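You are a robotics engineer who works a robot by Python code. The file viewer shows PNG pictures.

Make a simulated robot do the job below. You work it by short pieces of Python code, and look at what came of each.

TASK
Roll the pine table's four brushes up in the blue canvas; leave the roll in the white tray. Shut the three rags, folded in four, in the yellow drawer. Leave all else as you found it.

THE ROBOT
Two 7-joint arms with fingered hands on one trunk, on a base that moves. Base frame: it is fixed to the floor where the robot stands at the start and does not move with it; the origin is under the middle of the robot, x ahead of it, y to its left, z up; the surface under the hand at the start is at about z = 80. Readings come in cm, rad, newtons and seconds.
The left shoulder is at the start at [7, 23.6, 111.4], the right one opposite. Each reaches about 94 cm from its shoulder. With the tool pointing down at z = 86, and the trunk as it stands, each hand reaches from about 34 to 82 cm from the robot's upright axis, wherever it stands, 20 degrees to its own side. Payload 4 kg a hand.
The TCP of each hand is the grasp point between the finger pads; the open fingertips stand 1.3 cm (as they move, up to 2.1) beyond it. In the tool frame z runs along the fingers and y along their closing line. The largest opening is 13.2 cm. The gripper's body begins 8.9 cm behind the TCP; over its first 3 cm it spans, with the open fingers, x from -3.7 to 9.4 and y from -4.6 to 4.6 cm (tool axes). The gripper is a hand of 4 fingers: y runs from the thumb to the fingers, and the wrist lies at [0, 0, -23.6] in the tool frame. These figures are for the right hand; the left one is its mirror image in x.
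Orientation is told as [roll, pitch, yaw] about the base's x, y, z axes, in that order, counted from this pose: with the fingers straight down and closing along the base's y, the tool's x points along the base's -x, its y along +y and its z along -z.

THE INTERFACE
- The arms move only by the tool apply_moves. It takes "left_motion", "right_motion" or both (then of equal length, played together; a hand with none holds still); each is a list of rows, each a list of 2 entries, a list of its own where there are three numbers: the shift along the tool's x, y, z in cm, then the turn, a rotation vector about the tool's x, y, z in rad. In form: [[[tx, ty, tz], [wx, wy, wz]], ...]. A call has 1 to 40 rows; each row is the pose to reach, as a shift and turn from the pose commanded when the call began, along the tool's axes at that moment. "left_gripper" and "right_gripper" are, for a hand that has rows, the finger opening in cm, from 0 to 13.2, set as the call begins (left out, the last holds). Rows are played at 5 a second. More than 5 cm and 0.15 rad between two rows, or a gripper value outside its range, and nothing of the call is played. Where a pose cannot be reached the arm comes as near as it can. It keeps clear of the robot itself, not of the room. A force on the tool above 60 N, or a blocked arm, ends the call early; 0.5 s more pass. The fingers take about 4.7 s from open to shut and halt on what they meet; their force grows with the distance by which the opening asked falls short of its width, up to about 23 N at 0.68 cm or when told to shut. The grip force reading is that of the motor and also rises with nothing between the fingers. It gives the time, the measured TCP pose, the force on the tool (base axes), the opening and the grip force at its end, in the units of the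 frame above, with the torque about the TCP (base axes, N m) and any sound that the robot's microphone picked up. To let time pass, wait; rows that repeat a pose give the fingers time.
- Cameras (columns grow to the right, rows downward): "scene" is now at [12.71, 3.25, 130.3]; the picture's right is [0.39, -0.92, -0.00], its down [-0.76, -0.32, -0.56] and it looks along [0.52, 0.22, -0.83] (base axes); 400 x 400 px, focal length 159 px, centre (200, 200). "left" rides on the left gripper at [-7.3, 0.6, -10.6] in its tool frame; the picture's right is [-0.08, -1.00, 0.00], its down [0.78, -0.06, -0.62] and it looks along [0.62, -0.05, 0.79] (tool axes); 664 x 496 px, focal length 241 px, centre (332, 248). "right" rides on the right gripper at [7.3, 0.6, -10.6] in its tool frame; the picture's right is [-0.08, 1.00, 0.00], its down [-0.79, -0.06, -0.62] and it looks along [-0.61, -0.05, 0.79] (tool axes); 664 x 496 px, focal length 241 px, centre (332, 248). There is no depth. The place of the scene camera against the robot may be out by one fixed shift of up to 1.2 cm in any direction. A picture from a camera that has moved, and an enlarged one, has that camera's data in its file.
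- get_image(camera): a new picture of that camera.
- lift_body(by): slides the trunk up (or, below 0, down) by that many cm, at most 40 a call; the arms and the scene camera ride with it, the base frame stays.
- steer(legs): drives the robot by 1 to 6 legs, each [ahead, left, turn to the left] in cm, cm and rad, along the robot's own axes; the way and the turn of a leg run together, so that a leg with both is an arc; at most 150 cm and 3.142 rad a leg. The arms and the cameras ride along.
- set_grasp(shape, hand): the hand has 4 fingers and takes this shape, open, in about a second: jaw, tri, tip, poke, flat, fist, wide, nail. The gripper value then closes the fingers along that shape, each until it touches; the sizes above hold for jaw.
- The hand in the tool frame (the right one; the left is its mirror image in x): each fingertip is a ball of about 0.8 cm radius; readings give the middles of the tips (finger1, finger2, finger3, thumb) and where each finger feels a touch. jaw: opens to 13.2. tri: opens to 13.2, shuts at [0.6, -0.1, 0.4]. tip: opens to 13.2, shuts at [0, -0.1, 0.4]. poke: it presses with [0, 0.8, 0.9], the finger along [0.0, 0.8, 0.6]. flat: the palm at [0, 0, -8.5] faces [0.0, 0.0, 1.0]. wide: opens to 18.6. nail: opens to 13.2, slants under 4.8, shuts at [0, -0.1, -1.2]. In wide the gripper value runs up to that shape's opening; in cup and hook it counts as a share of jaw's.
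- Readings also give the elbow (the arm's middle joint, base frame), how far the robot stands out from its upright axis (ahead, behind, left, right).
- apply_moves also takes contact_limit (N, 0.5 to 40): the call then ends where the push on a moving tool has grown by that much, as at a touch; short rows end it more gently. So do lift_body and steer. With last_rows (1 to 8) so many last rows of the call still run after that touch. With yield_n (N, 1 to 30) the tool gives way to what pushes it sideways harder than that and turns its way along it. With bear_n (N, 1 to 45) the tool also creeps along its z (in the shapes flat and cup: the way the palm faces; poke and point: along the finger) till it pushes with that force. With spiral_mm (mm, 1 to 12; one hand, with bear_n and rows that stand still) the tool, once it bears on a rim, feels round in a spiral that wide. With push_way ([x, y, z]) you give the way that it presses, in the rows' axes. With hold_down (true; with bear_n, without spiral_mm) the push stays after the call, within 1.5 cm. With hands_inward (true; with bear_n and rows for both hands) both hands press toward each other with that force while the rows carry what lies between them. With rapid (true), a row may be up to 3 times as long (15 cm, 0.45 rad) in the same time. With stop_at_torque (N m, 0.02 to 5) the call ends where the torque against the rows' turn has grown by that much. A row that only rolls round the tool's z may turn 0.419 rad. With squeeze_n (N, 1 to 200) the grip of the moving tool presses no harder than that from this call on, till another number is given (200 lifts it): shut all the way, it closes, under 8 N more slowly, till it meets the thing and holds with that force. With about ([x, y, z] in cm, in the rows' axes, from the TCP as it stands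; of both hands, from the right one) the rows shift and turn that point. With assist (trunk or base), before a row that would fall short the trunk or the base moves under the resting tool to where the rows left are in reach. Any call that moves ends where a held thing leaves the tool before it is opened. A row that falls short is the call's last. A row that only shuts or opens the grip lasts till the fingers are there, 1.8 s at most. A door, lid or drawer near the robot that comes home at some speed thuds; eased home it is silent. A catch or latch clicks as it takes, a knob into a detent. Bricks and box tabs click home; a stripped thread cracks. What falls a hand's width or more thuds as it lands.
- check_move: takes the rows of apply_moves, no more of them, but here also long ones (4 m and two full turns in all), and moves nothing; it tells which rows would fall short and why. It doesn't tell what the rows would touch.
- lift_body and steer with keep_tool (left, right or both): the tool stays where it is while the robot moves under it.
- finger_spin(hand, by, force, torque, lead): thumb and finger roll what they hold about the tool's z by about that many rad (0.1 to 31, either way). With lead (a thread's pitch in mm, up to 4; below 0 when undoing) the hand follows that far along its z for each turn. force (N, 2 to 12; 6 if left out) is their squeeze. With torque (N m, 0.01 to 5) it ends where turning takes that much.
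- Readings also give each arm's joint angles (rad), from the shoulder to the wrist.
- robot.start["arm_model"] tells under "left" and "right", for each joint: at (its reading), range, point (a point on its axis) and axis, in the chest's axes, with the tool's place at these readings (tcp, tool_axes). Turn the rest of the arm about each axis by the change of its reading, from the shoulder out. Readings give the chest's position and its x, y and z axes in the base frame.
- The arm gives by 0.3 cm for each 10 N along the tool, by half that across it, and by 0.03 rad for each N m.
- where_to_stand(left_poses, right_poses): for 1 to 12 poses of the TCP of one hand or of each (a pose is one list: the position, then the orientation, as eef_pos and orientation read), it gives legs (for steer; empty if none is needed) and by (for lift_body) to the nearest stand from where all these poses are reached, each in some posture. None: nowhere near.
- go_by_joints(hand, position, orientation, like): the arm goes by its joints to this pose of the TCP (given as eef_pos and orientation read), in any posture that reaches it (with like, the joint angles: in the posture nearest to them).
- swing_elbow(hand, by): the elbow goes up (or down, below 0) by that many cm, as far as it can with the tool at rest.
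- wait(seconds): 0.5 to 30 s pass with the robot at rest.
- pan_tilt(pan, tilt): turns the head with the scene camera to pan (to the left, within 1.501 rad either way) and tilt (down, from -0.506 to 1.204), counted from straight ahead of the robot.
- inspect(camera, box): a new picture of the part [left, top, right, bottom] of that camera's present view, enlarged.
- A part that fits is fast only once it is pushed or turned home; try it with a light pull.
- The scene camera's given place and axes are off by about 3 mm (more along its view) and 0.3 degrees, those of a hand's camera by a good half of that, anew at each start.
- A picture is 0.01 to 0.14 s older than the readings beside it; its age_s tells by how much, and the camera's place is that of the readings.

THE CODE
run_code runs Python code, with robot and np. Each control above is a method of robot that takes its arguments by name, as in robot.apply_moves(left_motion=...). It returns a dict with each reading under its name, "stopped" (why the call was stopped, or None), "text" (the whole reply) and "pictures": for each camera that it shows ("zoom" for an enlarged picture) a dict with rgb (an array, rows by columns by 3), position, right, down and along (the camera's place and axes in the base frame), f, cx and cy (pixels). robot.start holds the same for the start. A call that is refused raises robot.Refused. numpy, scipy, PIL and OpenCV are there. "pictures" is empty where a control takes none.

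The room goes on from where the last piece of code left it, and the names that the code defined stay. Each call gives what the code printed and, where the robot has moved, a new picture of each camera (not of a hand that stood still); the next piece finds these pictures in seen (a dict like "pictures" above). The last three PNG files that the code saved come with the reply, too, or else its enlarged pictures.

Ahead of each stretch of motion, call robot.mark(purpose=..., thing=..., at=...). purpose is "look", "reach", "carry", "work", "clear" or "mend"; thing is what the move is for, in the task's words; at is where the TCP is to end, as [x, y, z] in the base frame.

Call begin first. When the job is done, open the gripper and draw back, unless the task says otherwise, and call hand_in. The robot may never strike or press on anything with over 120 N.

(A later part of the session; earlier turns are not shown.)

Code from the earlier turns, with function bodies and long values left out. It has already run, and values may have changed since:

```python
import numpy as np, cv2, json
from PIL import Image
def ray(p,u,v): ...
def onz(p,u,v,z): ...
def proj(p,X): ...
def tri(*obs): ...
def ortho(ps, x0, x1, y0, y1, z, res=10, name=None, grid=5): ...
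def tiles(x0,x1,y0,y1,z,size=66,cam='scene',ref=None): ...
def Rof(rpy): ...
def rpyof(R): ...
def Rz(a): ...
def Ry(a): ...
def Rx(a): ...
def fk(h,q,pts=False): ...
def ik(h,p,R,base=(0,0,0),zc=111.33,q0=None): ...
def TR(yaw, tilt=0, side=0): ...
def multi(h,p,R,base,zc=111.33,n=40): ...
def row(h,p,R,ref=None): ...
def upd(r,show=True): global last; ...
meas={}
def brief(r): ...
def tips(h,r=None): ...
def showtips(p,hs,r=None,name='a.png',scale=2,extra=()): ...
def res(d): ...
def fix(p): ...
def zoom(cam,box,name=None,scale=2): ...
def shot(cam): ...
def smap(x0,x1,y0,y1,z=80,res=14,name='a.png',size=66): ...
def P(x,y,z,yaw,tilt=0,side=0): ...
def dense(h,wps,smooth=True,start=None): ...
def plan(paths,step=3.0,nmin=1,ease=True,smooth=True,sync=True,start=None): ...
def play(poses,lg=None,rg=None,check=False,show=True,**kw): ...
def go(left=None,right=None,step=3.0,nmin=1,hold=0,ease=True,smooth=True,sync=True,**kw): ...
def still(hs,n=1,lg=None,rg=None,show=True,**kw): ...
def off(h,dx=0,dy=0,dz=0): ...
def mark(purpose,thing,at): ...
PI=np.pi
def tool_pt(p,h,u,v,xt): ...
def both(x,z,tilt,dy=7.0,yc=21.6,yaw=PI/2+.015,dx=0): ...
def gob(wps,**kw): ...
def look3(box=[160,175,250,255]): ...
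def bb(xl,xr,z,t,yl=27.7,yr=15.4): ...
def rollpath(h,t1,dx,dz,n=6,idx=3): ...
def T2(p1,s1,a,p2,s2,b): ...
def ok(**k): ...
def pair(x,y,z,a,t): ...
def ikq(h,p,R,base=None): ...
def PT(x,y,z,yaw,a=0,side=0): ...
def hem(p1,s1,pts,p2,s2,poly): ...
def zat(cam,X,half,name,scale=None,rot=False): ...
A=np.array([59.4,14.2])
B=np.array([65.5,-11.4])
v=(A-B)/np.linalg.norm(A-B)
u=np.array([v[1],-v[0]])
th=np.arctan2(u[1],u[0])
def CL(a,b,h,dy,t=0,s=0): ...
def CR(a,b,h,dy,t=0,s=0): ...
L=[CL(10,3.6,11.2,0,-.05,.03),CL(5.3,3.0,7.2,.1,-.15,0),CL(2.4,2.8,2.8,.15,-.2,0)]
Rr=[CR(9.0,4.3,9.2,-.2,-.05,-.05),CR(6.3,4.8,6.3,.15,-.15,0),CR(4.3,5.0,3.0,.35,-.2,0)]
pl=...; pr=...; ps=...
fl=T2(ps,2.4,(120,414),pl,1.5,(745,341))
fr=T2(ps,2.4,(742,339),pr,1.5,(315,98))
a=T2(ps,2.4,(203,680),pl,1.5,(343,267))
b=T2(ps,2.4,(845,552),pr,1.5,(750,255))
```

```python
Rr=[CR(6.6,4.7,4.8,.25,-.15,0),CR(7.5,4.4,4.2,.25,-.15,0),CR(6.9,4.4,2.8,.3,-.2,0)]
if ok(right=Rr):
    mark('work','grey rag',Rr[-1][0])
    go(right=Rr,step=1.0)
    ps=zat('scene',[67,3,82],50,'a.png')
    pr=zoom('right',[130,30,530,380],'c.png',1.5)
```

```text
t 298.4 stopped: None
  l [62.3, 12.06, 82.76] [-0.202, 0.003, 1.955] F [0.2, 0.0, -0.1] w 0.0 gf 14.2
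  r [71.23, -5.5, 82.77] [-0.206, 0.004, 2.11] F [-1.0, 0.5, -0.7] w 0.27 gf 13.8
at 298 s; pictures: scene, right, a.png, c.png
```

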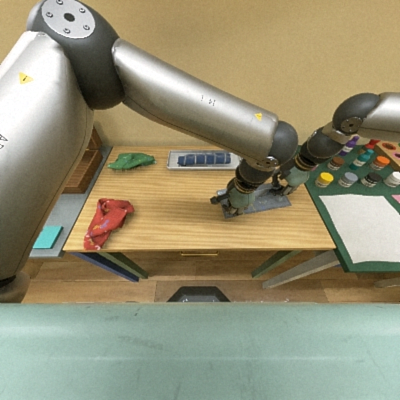

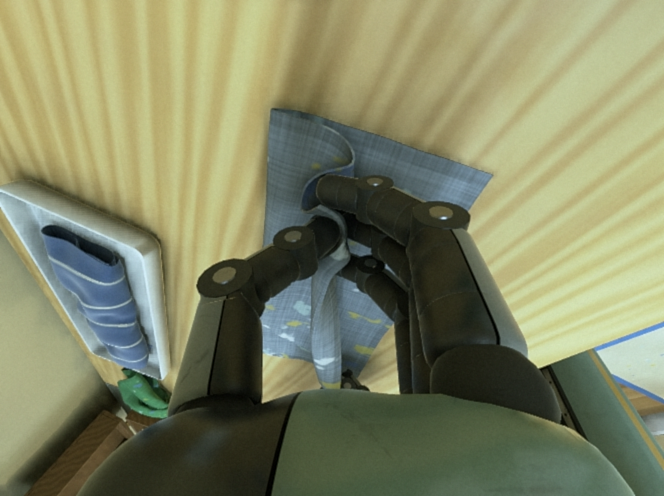

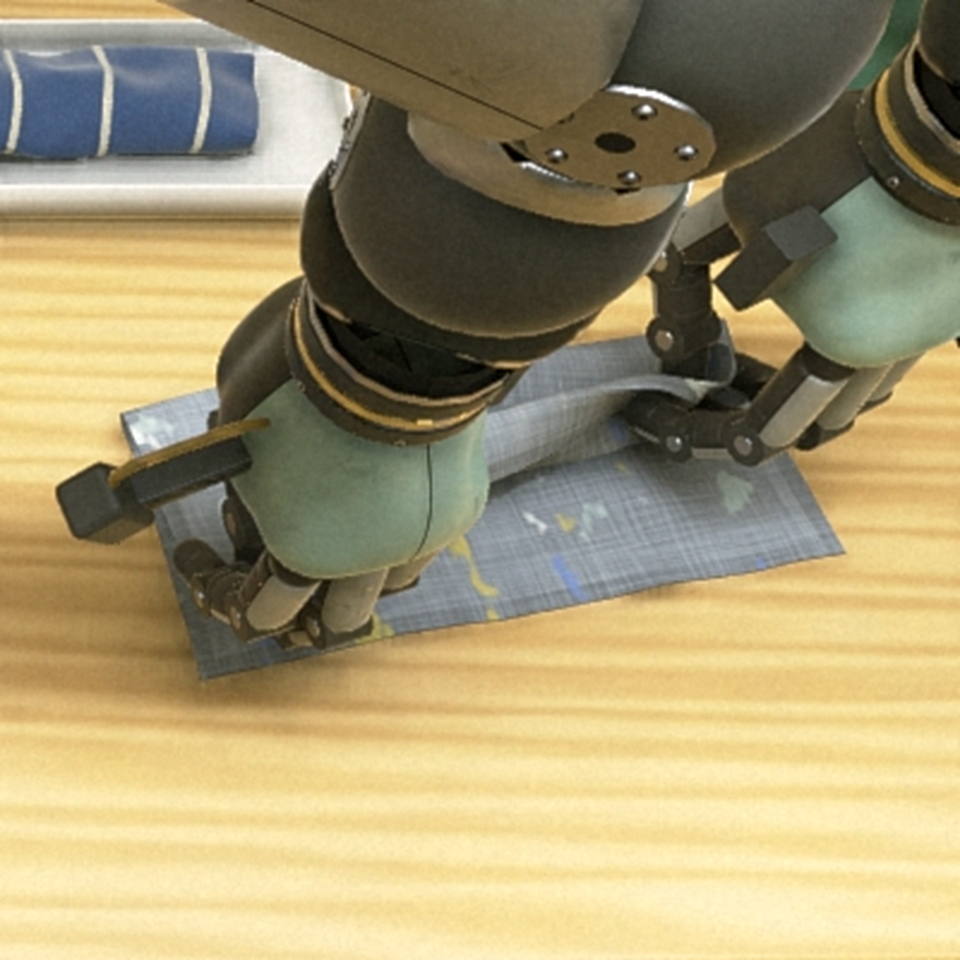

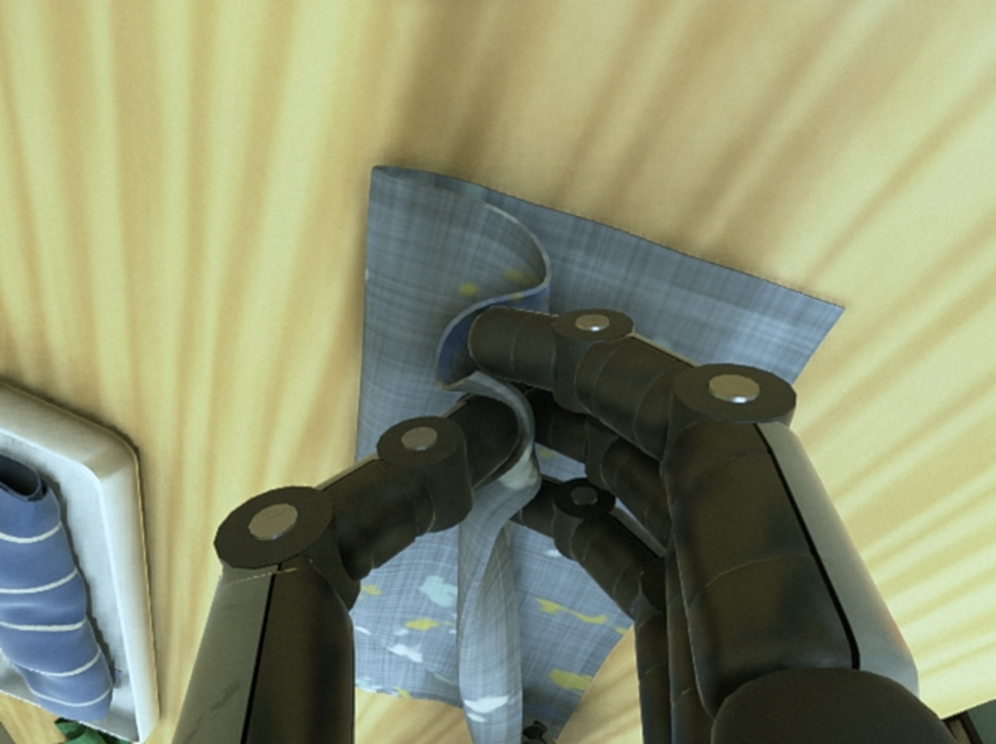

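```python
fr=T2(ps,2.4,(722,320),pr,1.5,(373,167));print(fr,(fr[0][:2]-B)@u)
L=[CL(1.2,2.6,2.9,.15,-.2,0),CL(-2.5,1.8,3.6,.1,-.2,0),CL(-3,-4,9,-.1,-.1,0),PT(60,28,95,PI/2,0,0)]
Rr=[CR(5.2,4.1,2.9,.3,-.2,0),CR(0.5,3.2,3.6,.25,-.2,0),CR(-3,3,8,0,-.1,0),PT(58,-8,95,PI/2,0,0.3)]
if ok(left=L,right=Rr):
    mark('clear','grey rag',L[-1][0])
    still(['left','right'],n=5,lg=3.4,rg=3.6)
    go(left=L,right=Rr,step=2.2)
    smap(52,86,-20,24,80.3,22,'a.png')
```

```text
(array([76.67, -8.95, 80.98]), 0.03) 11.433679654245726
t 300.2 stopped: None
  l [62.29, 12.05, 82.76] [-0.202, 0.003, 1.955] F [0.0, -0.1, 0.1] w 3.47 gf 0.2
  r [71.24, -5.53, 82.77] [-0.206, 0.003, 2.108] F [-0.8, 0.5, -0.9] w 3.6 gf 0.1
t 303.8 stopped: None
  l [59.89, 27.96, 94.97] [0.002, 0.0, 1.574] F [0.0, 0.1, -0.2] w 3.5 gf 0.1
  r [58.03, -8.07, 95.0] [-0.002, -0.302, 1.567] F [-0.4, -0.5, -0.6] w 3.6 gf 0.0
at 304 s; pictures: scene, right, left, a.png
```

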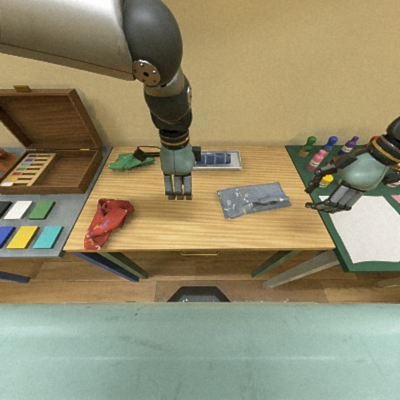

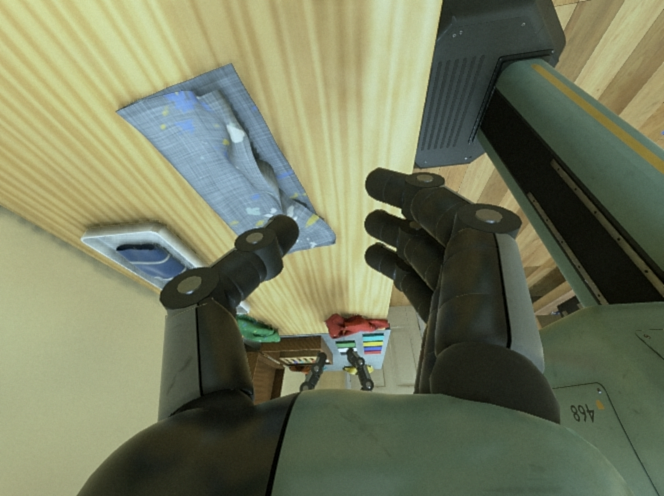

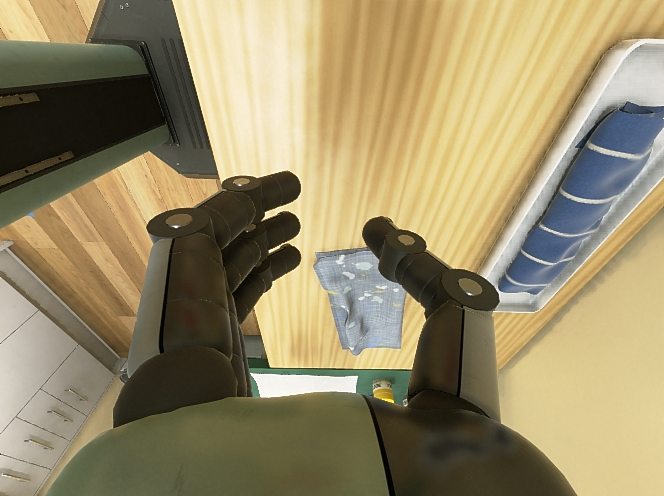

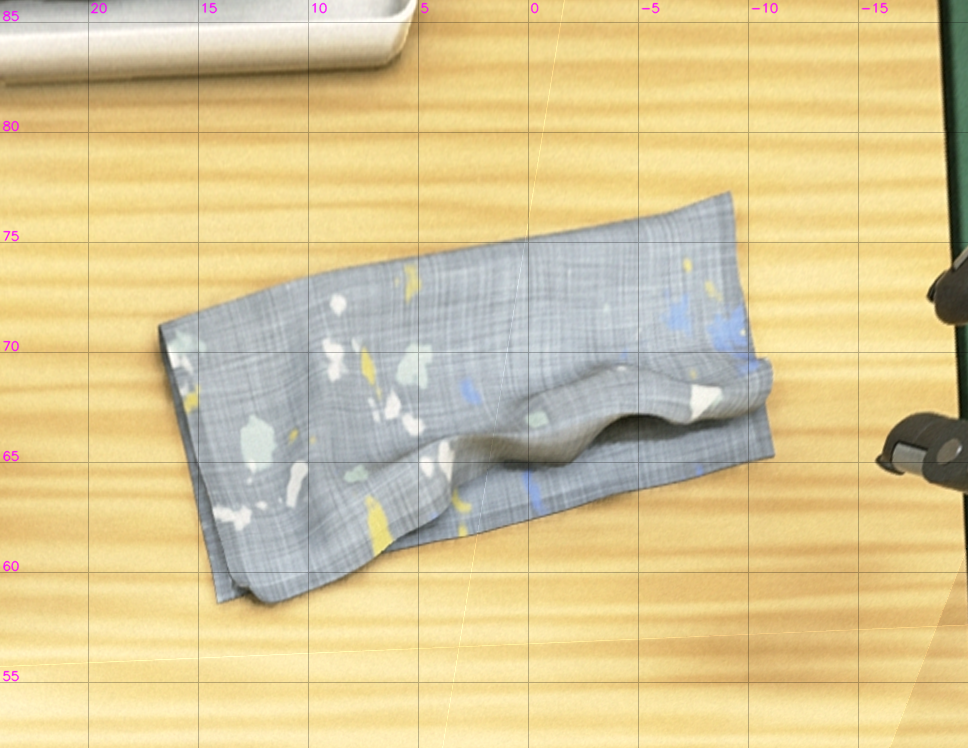

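```python
ps=zat('scene',[66,-1,81],36,'a.png')
pr=zoom('right',[110,40,370,260],'b.png',1.5)
pl=zoom('left',[280,235,440,365],'c.png',1.5)
```

```text
at 304 s; pictures: a.png, b.png, c.png
```

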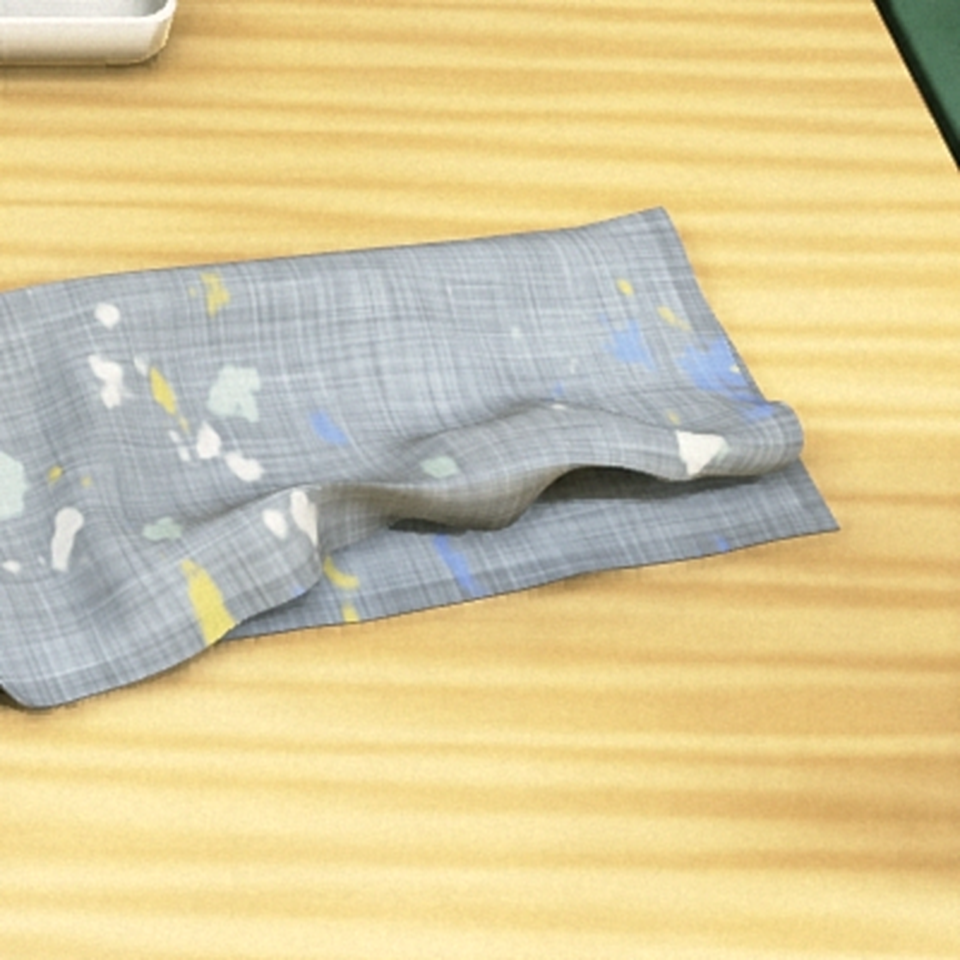

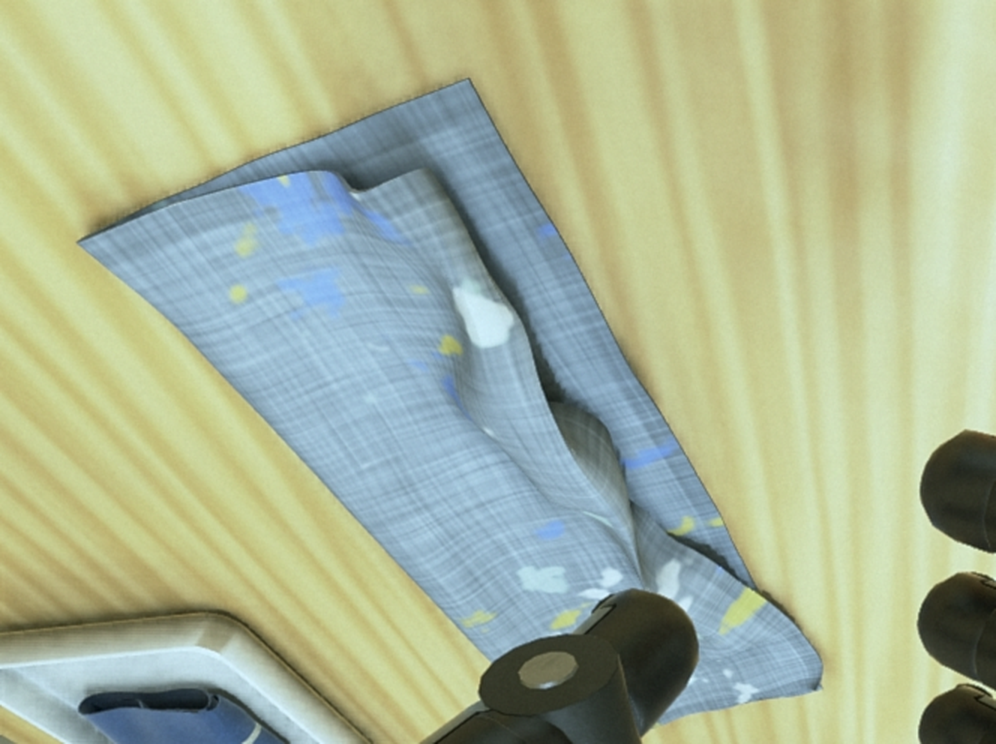

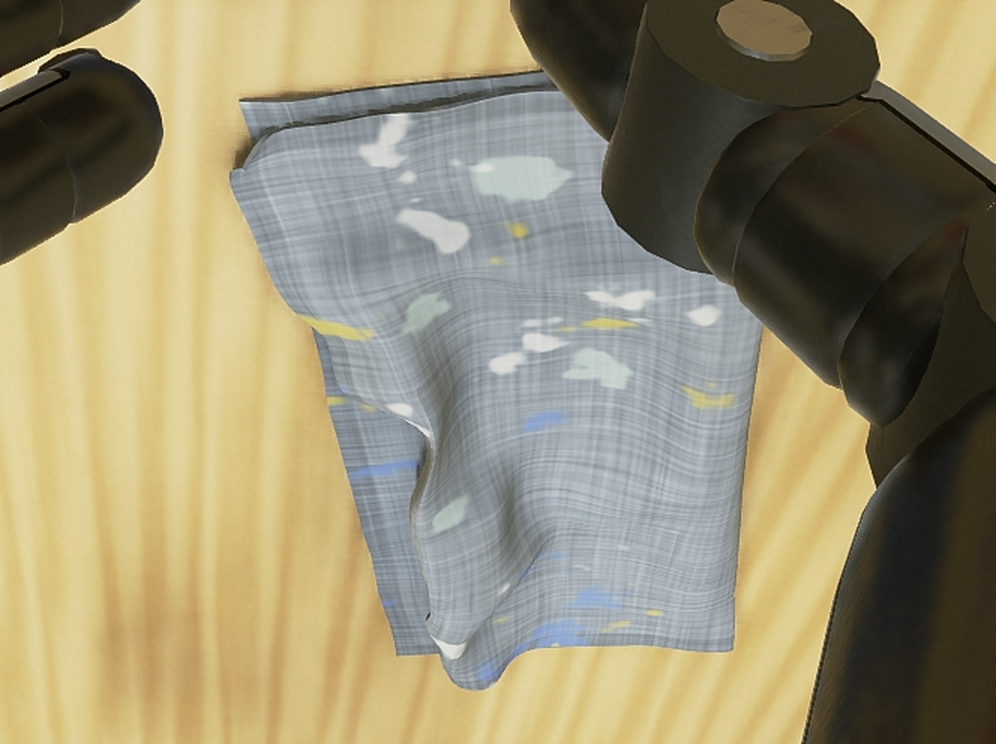

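```python
pg=zat('scene',[87,54,81],30,'a.png')
pd=zat('scene',[55,55,81],36,'b.png')
prg=zat('right',[87,54,81],60,'c.png')
```

```text
at 304 s; pictures: a.png, b.png, c.png
```

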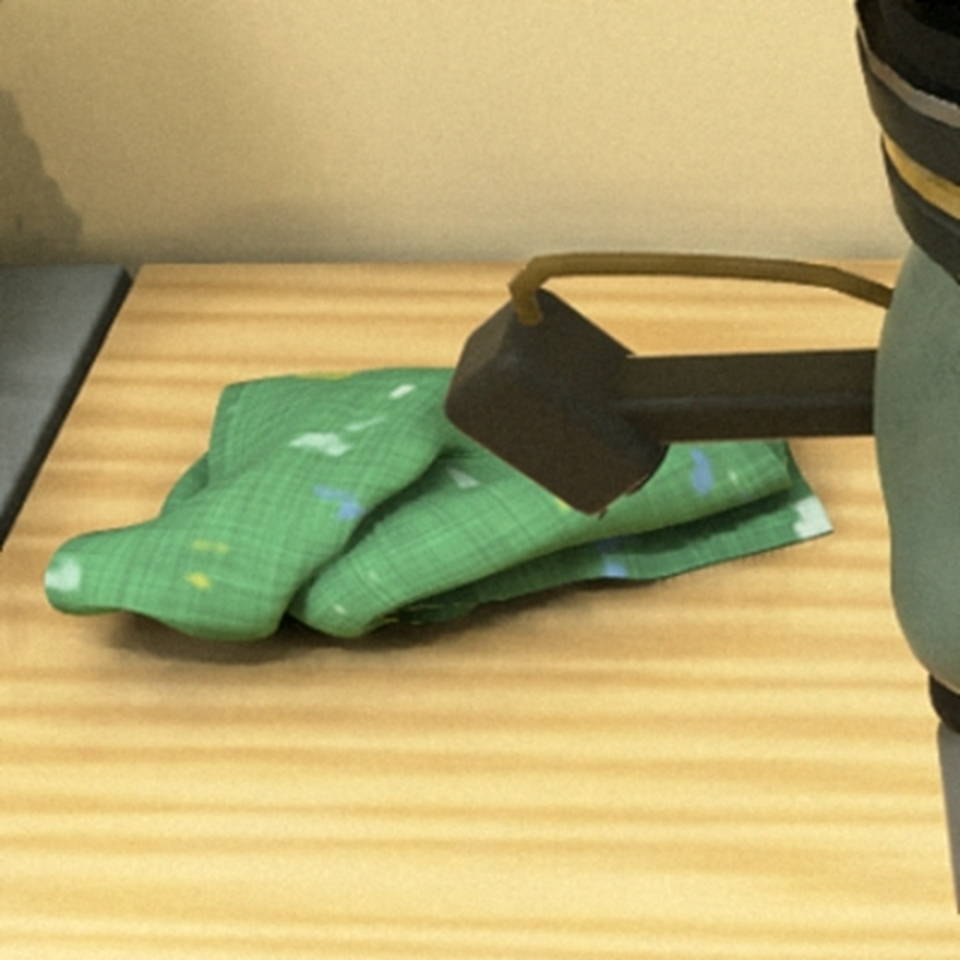

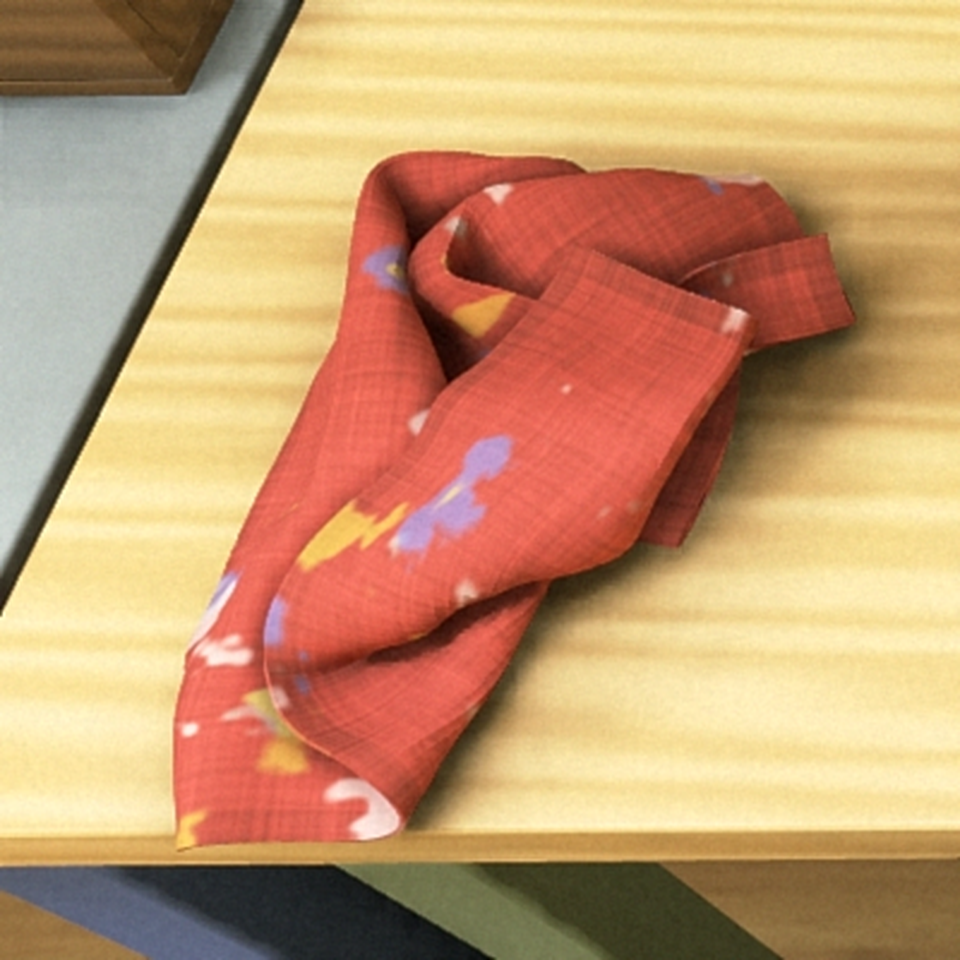

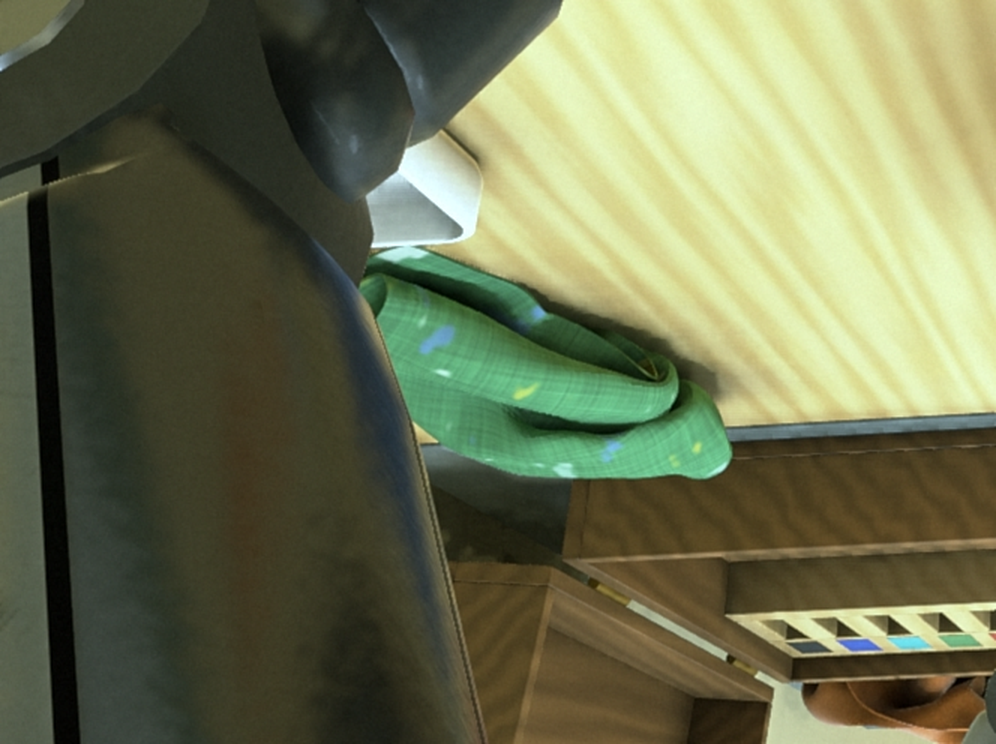

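```python
w=[PT(70,46,96,PI/2,0,-0.1),PT(82,61,93,PI/2,-0.05,-0.15)]
if ok(left=w):
    mark('reach','green rag',[88,60,84])
    go(left=w,step=3.5)
    pg=zat('scene',[87,54,81],30,'a.png')
    pl=zoom('left',[250,20,664,330],'b.png',1.5)
```

```text
t 307.5 stopped: None
  l [82.15, 61.01, 92.94] [-0.052, 0.147, 1.56] F [0.1, 0.3, -0.2] w 3.5 gf 0.1
  r [58.03, -7.95, 95.02] [-0.002, -0.302, 1.567] F [-0.7, -0.6, -0.5] w 3.6 gf 0.1
at 308 s; pictures: scene, left, a.png, b.png
```

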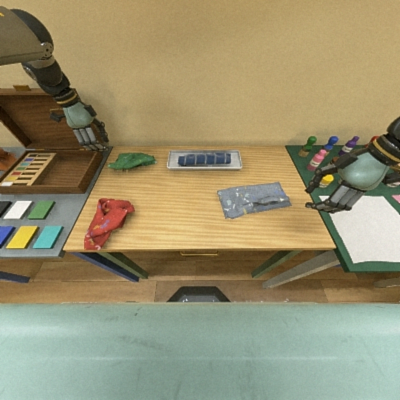

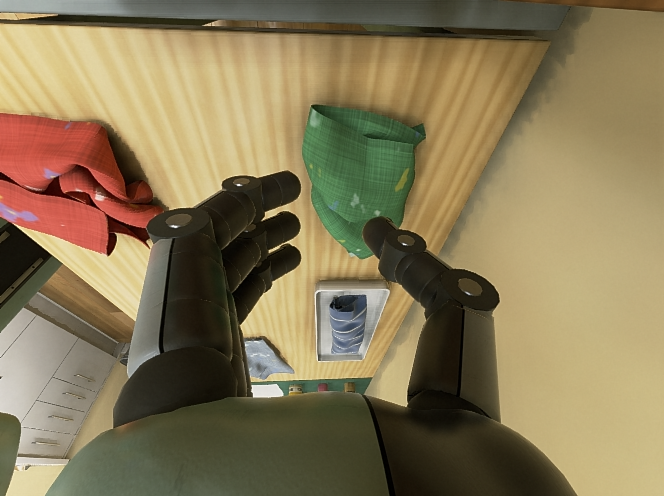

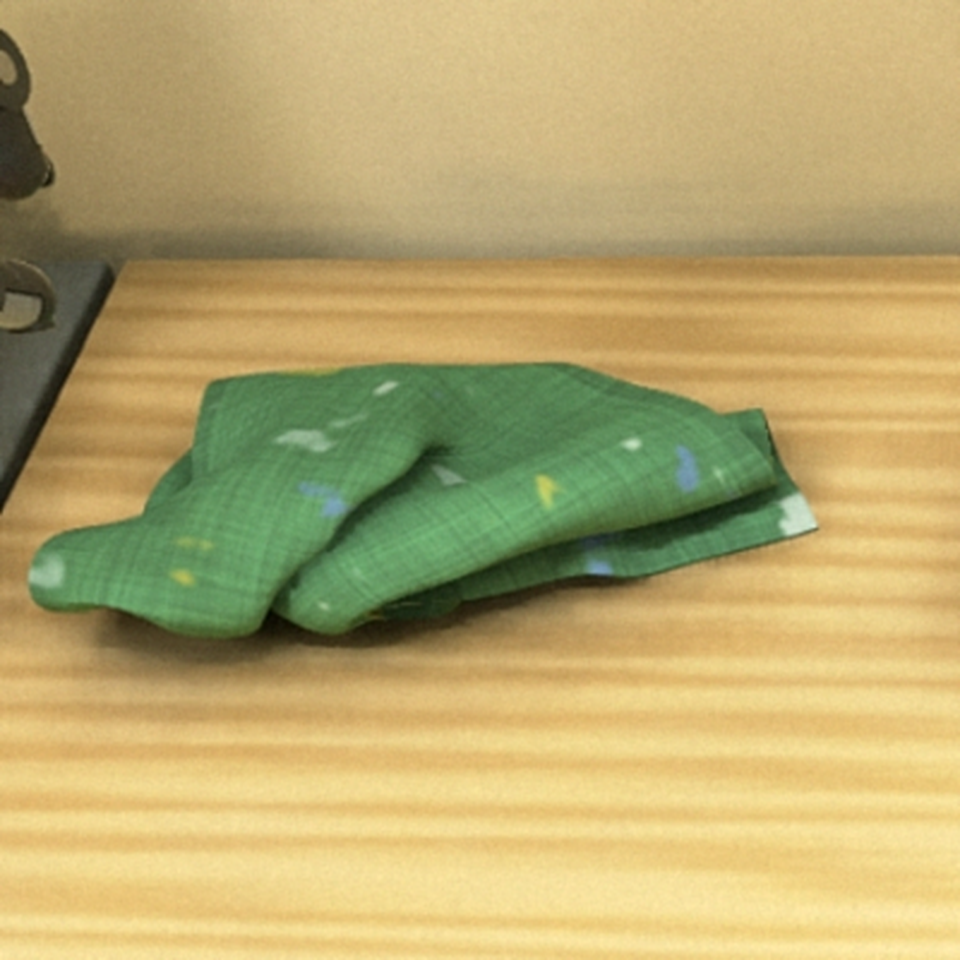

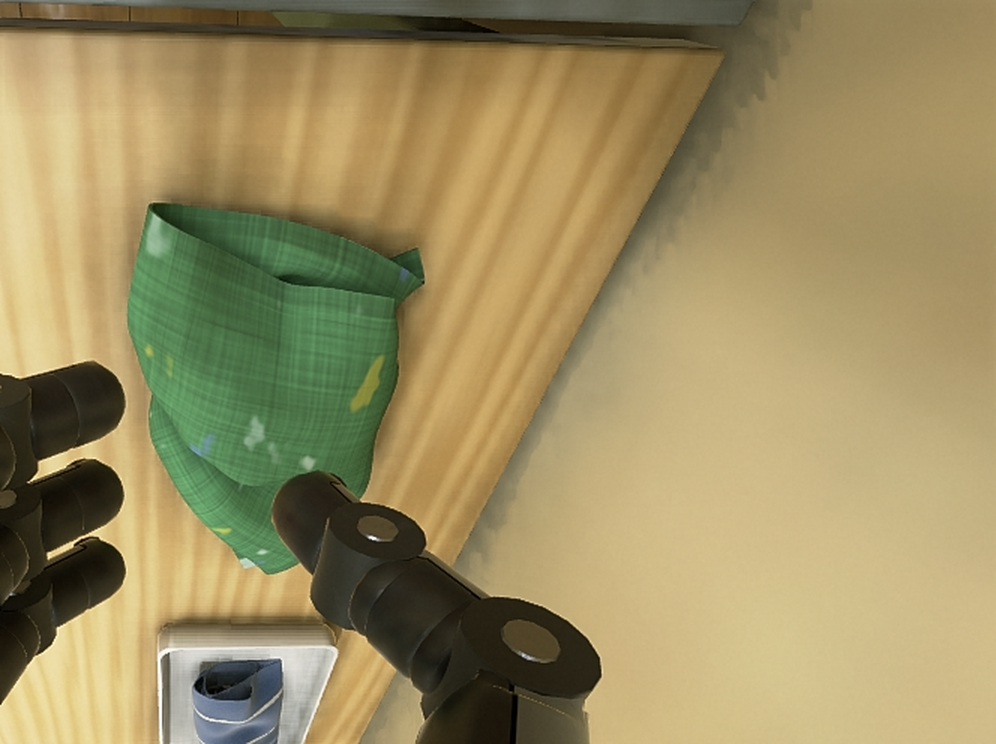

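```python
pl2=zoom('left',[330,100,450,190],'b.png',1.5);pg2=zat('scene',[88,59,82],15,'a.png')
print(T2(pg,2.4,(208,381),pl,1.5,(395,298)),T2(pg,2.4,(45,572),pl,1.5,(156,236)),T2(pg,2.4,(305,440),pl,1.5,(255,433)),T2(pg,2.4,(315,372),pl,1.5,(370,383)))
hem(pg,2.4,[(200,420),(193,450),(190,480),(140,516),(80,528)],pl,1.5,[(395,298),(340,291),(286,282),(220,250),(152,206)])
```

```text
(array([89.12, 61.69, 82.72]), 0.04) (array([80.9 , 63.23, 82.88]), 0.04) (array([84.82, 56.93, 84.25]), 0.02) (array([89.16, 58.51, 83.02]), 0.05)
(200, 420) [353. 293.] [87.76 61.62 82.39] 0.0
(193, 450) [324. 288.] [86.79 61.6  82.12] 0.0
(190, 480) [299. 284.] [85.97 61.55 81.75] 0.01
(140, 516) [250. 265.] [84.11 62.21 82.02] 0.0
(80, 528) [212. 245.] [82.71 63.02 82.8 ] 0.0
at 308 s; pictures: b.png, a.png
```

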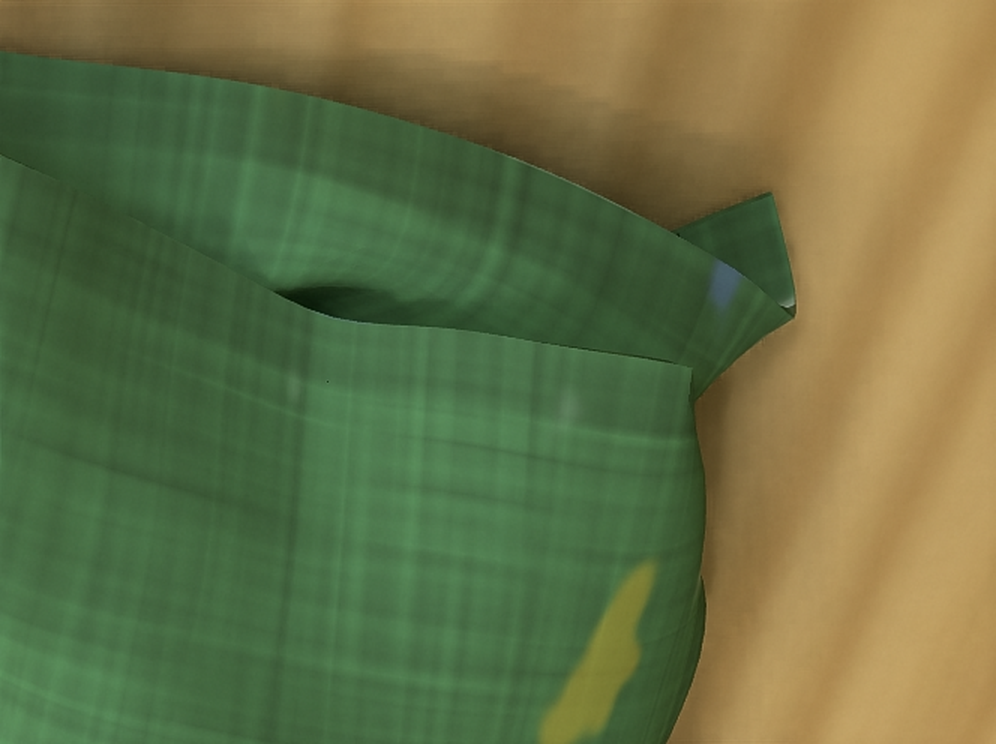

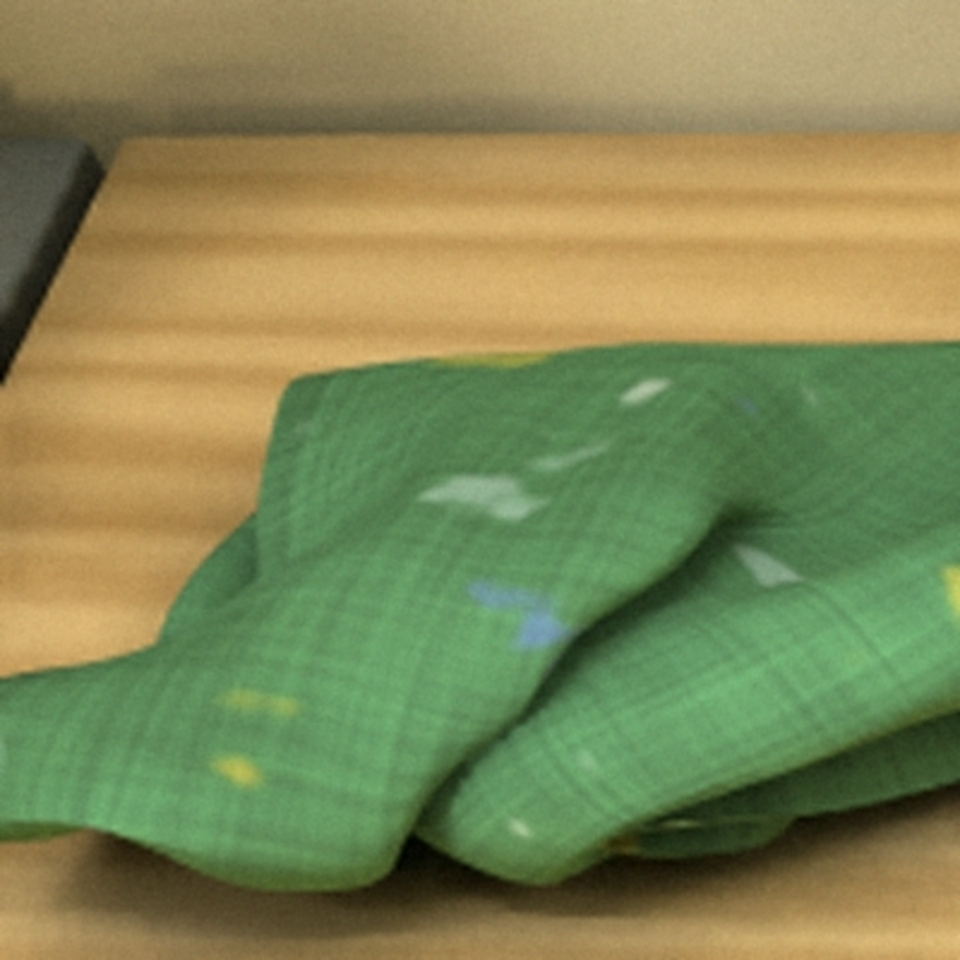

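```python
pb=zat('scene',[88,76,90],55,'a.png')
tg=PT(88.4,60.3,82.4,PI/2,0,0)
print(ok(left=[PT(87.5,60.5,87,PI/2,0,0),tg]))
im=cv2.resize(pb['rgb'],None,fx=2.4,fy=2.4,interpolation=cv2.INTER_CUBIC)
for x in (70,80,90,95,100):
    for z in (80,84.3):
        c=proj(pb,[x,69.2+0.047*(x-67.5),z])*2.4;cv2.circle(im,(int(c[0]),int(c[1])),3,(255,0,255),-1);cv2.putText(im,str(x),(int(c[0])+4,int(c[1])),0,.5,(255,0,255),1)
Image.fromarray(im).save('a.png')
```

```text
left hand would fall short: row 5, 6, 7 (row 5: joint 3 at its end (1 is at the shoulder); short by 1.2 cm and 0.017 rad; another posture of the arm reaches the last pose; with assist the robot looks for a place from which the rows are in reach)
left fingertips at the last pose, as now bent (base frame): [[85.9, 62.6, 81.9], [85.9, 60.3, 81.9], [85.9, 58.0, 82.0], [91.1, 60.3, 82.1]]
False
at 308 s; pictures: scene, a.png
```

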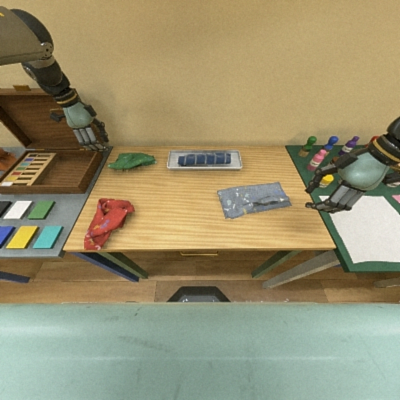

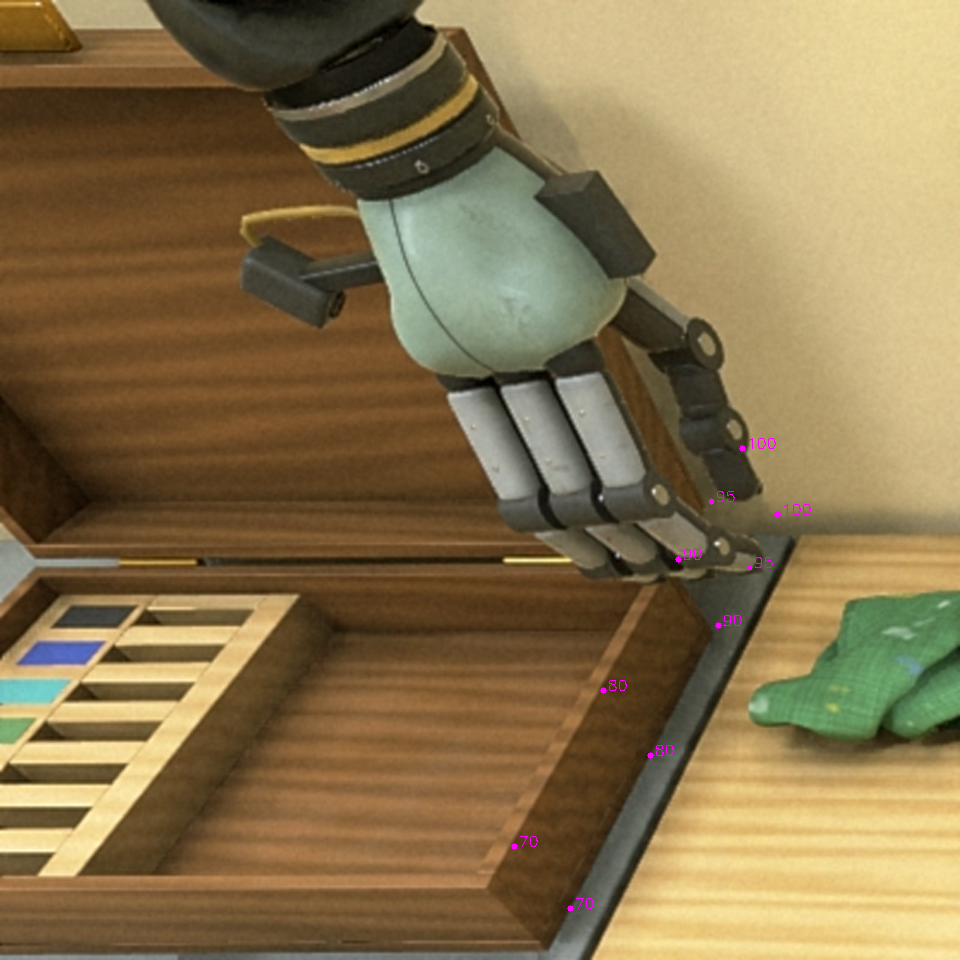

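```python
for yaw,a,s in [(PI/2,-0.08,0.05),(PI/2,-0.15,0.05),(PI/2+0.2,-0.1,0.0),(PI/2+0.3,-0.1,0.0),(PI/2+0.3,-0.15,0.0)]:
    tg=PT(88.7,60.2,82.0,yaw,a,s);cam=tg[0]+tg[1]@np.array([-9.4,0,-10.6])
    print(round(yaw,2),a,s,cam.round(1),ok(left=[PT(87,60.3,87,yaw,a-0.03,s),tg]))
```

```text
1.57 -0.08 0.05 [87.8 69.1 93. ] True
1.57 -0.15 0.05 [87.  69.1 92.9] True
1.77 -0.1 0.0 [85.8 69.2 92.5] True
1.87 -0.1 0.0 [84.9 68.9 92.5] True
1.87 -0.15 0.0 [84.4 68.7 92.5] True
at 308 s; pictures: scene
```

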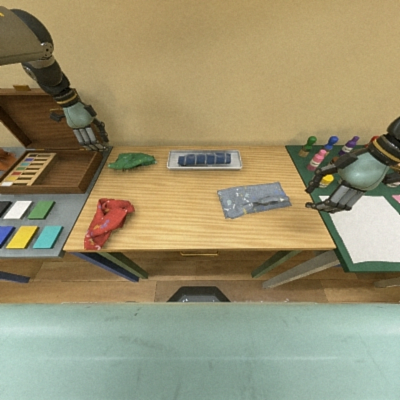

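```python
yw=PI/2+0.25
for a,s in[(-0.08,-0.15),(-0.12,-0.15),(-0.15,-0.15)]:
    w=[PT(87.4,60.2,87.5,yw,a-0.03,s),PT(88.7,60.2,84.6,yw,a,s),PT(88.8,60.2,82.2,yw,a,s)]
    if ok(left=w):
        print(a,s)
        mark('reach','green rag',w[-1][0])
        go(left=w,step=2,lg=3.4)
        pl=zoom('left',[220,120,460,300],'c.png',1.5)
        still(['left'],n=6,lg=1.2)
        print(tips('left').round(1))
        pl=zoom('left',[220,120,460,300],'b.png',1.5);pg=zat('scene',[88,59,82],22,'a.png')
        break
```

```text
-0.08 -0.15
t 310.2 stopped: None
  l [88.86, 60.18, 82.22] [-0.079, 0.154, 1.813] F [0.3, 0.2, 0.1] w 3.5 gf 0.1
  r [58.04, -7.97, 95.01] [-0.002, -0.302, 1.567] F [-0.6, -0.7, -0.5] w 3.6 gf 0.0
t 312.7 stopped: None
  l [88.86, 60.18, 82.22] [-0.08, 0.154, 1.813] F [0.0, 0.2, 0.2] w 0.58 gf 0.3
  r [58.04, -7.97, 95.01] [-0.002, -0.302, 1.567] F [-0.7, -0.5, -0.6] w 3.6 gf 0.1
[[87.3 62.1 81.3]
 [87.8 59.7 81.6]
 [88.4 57.7 82. ]
 [90.  60.4 82. ]]
at 313 s; pictures: scene, left, c.png, b.png, a.png
```

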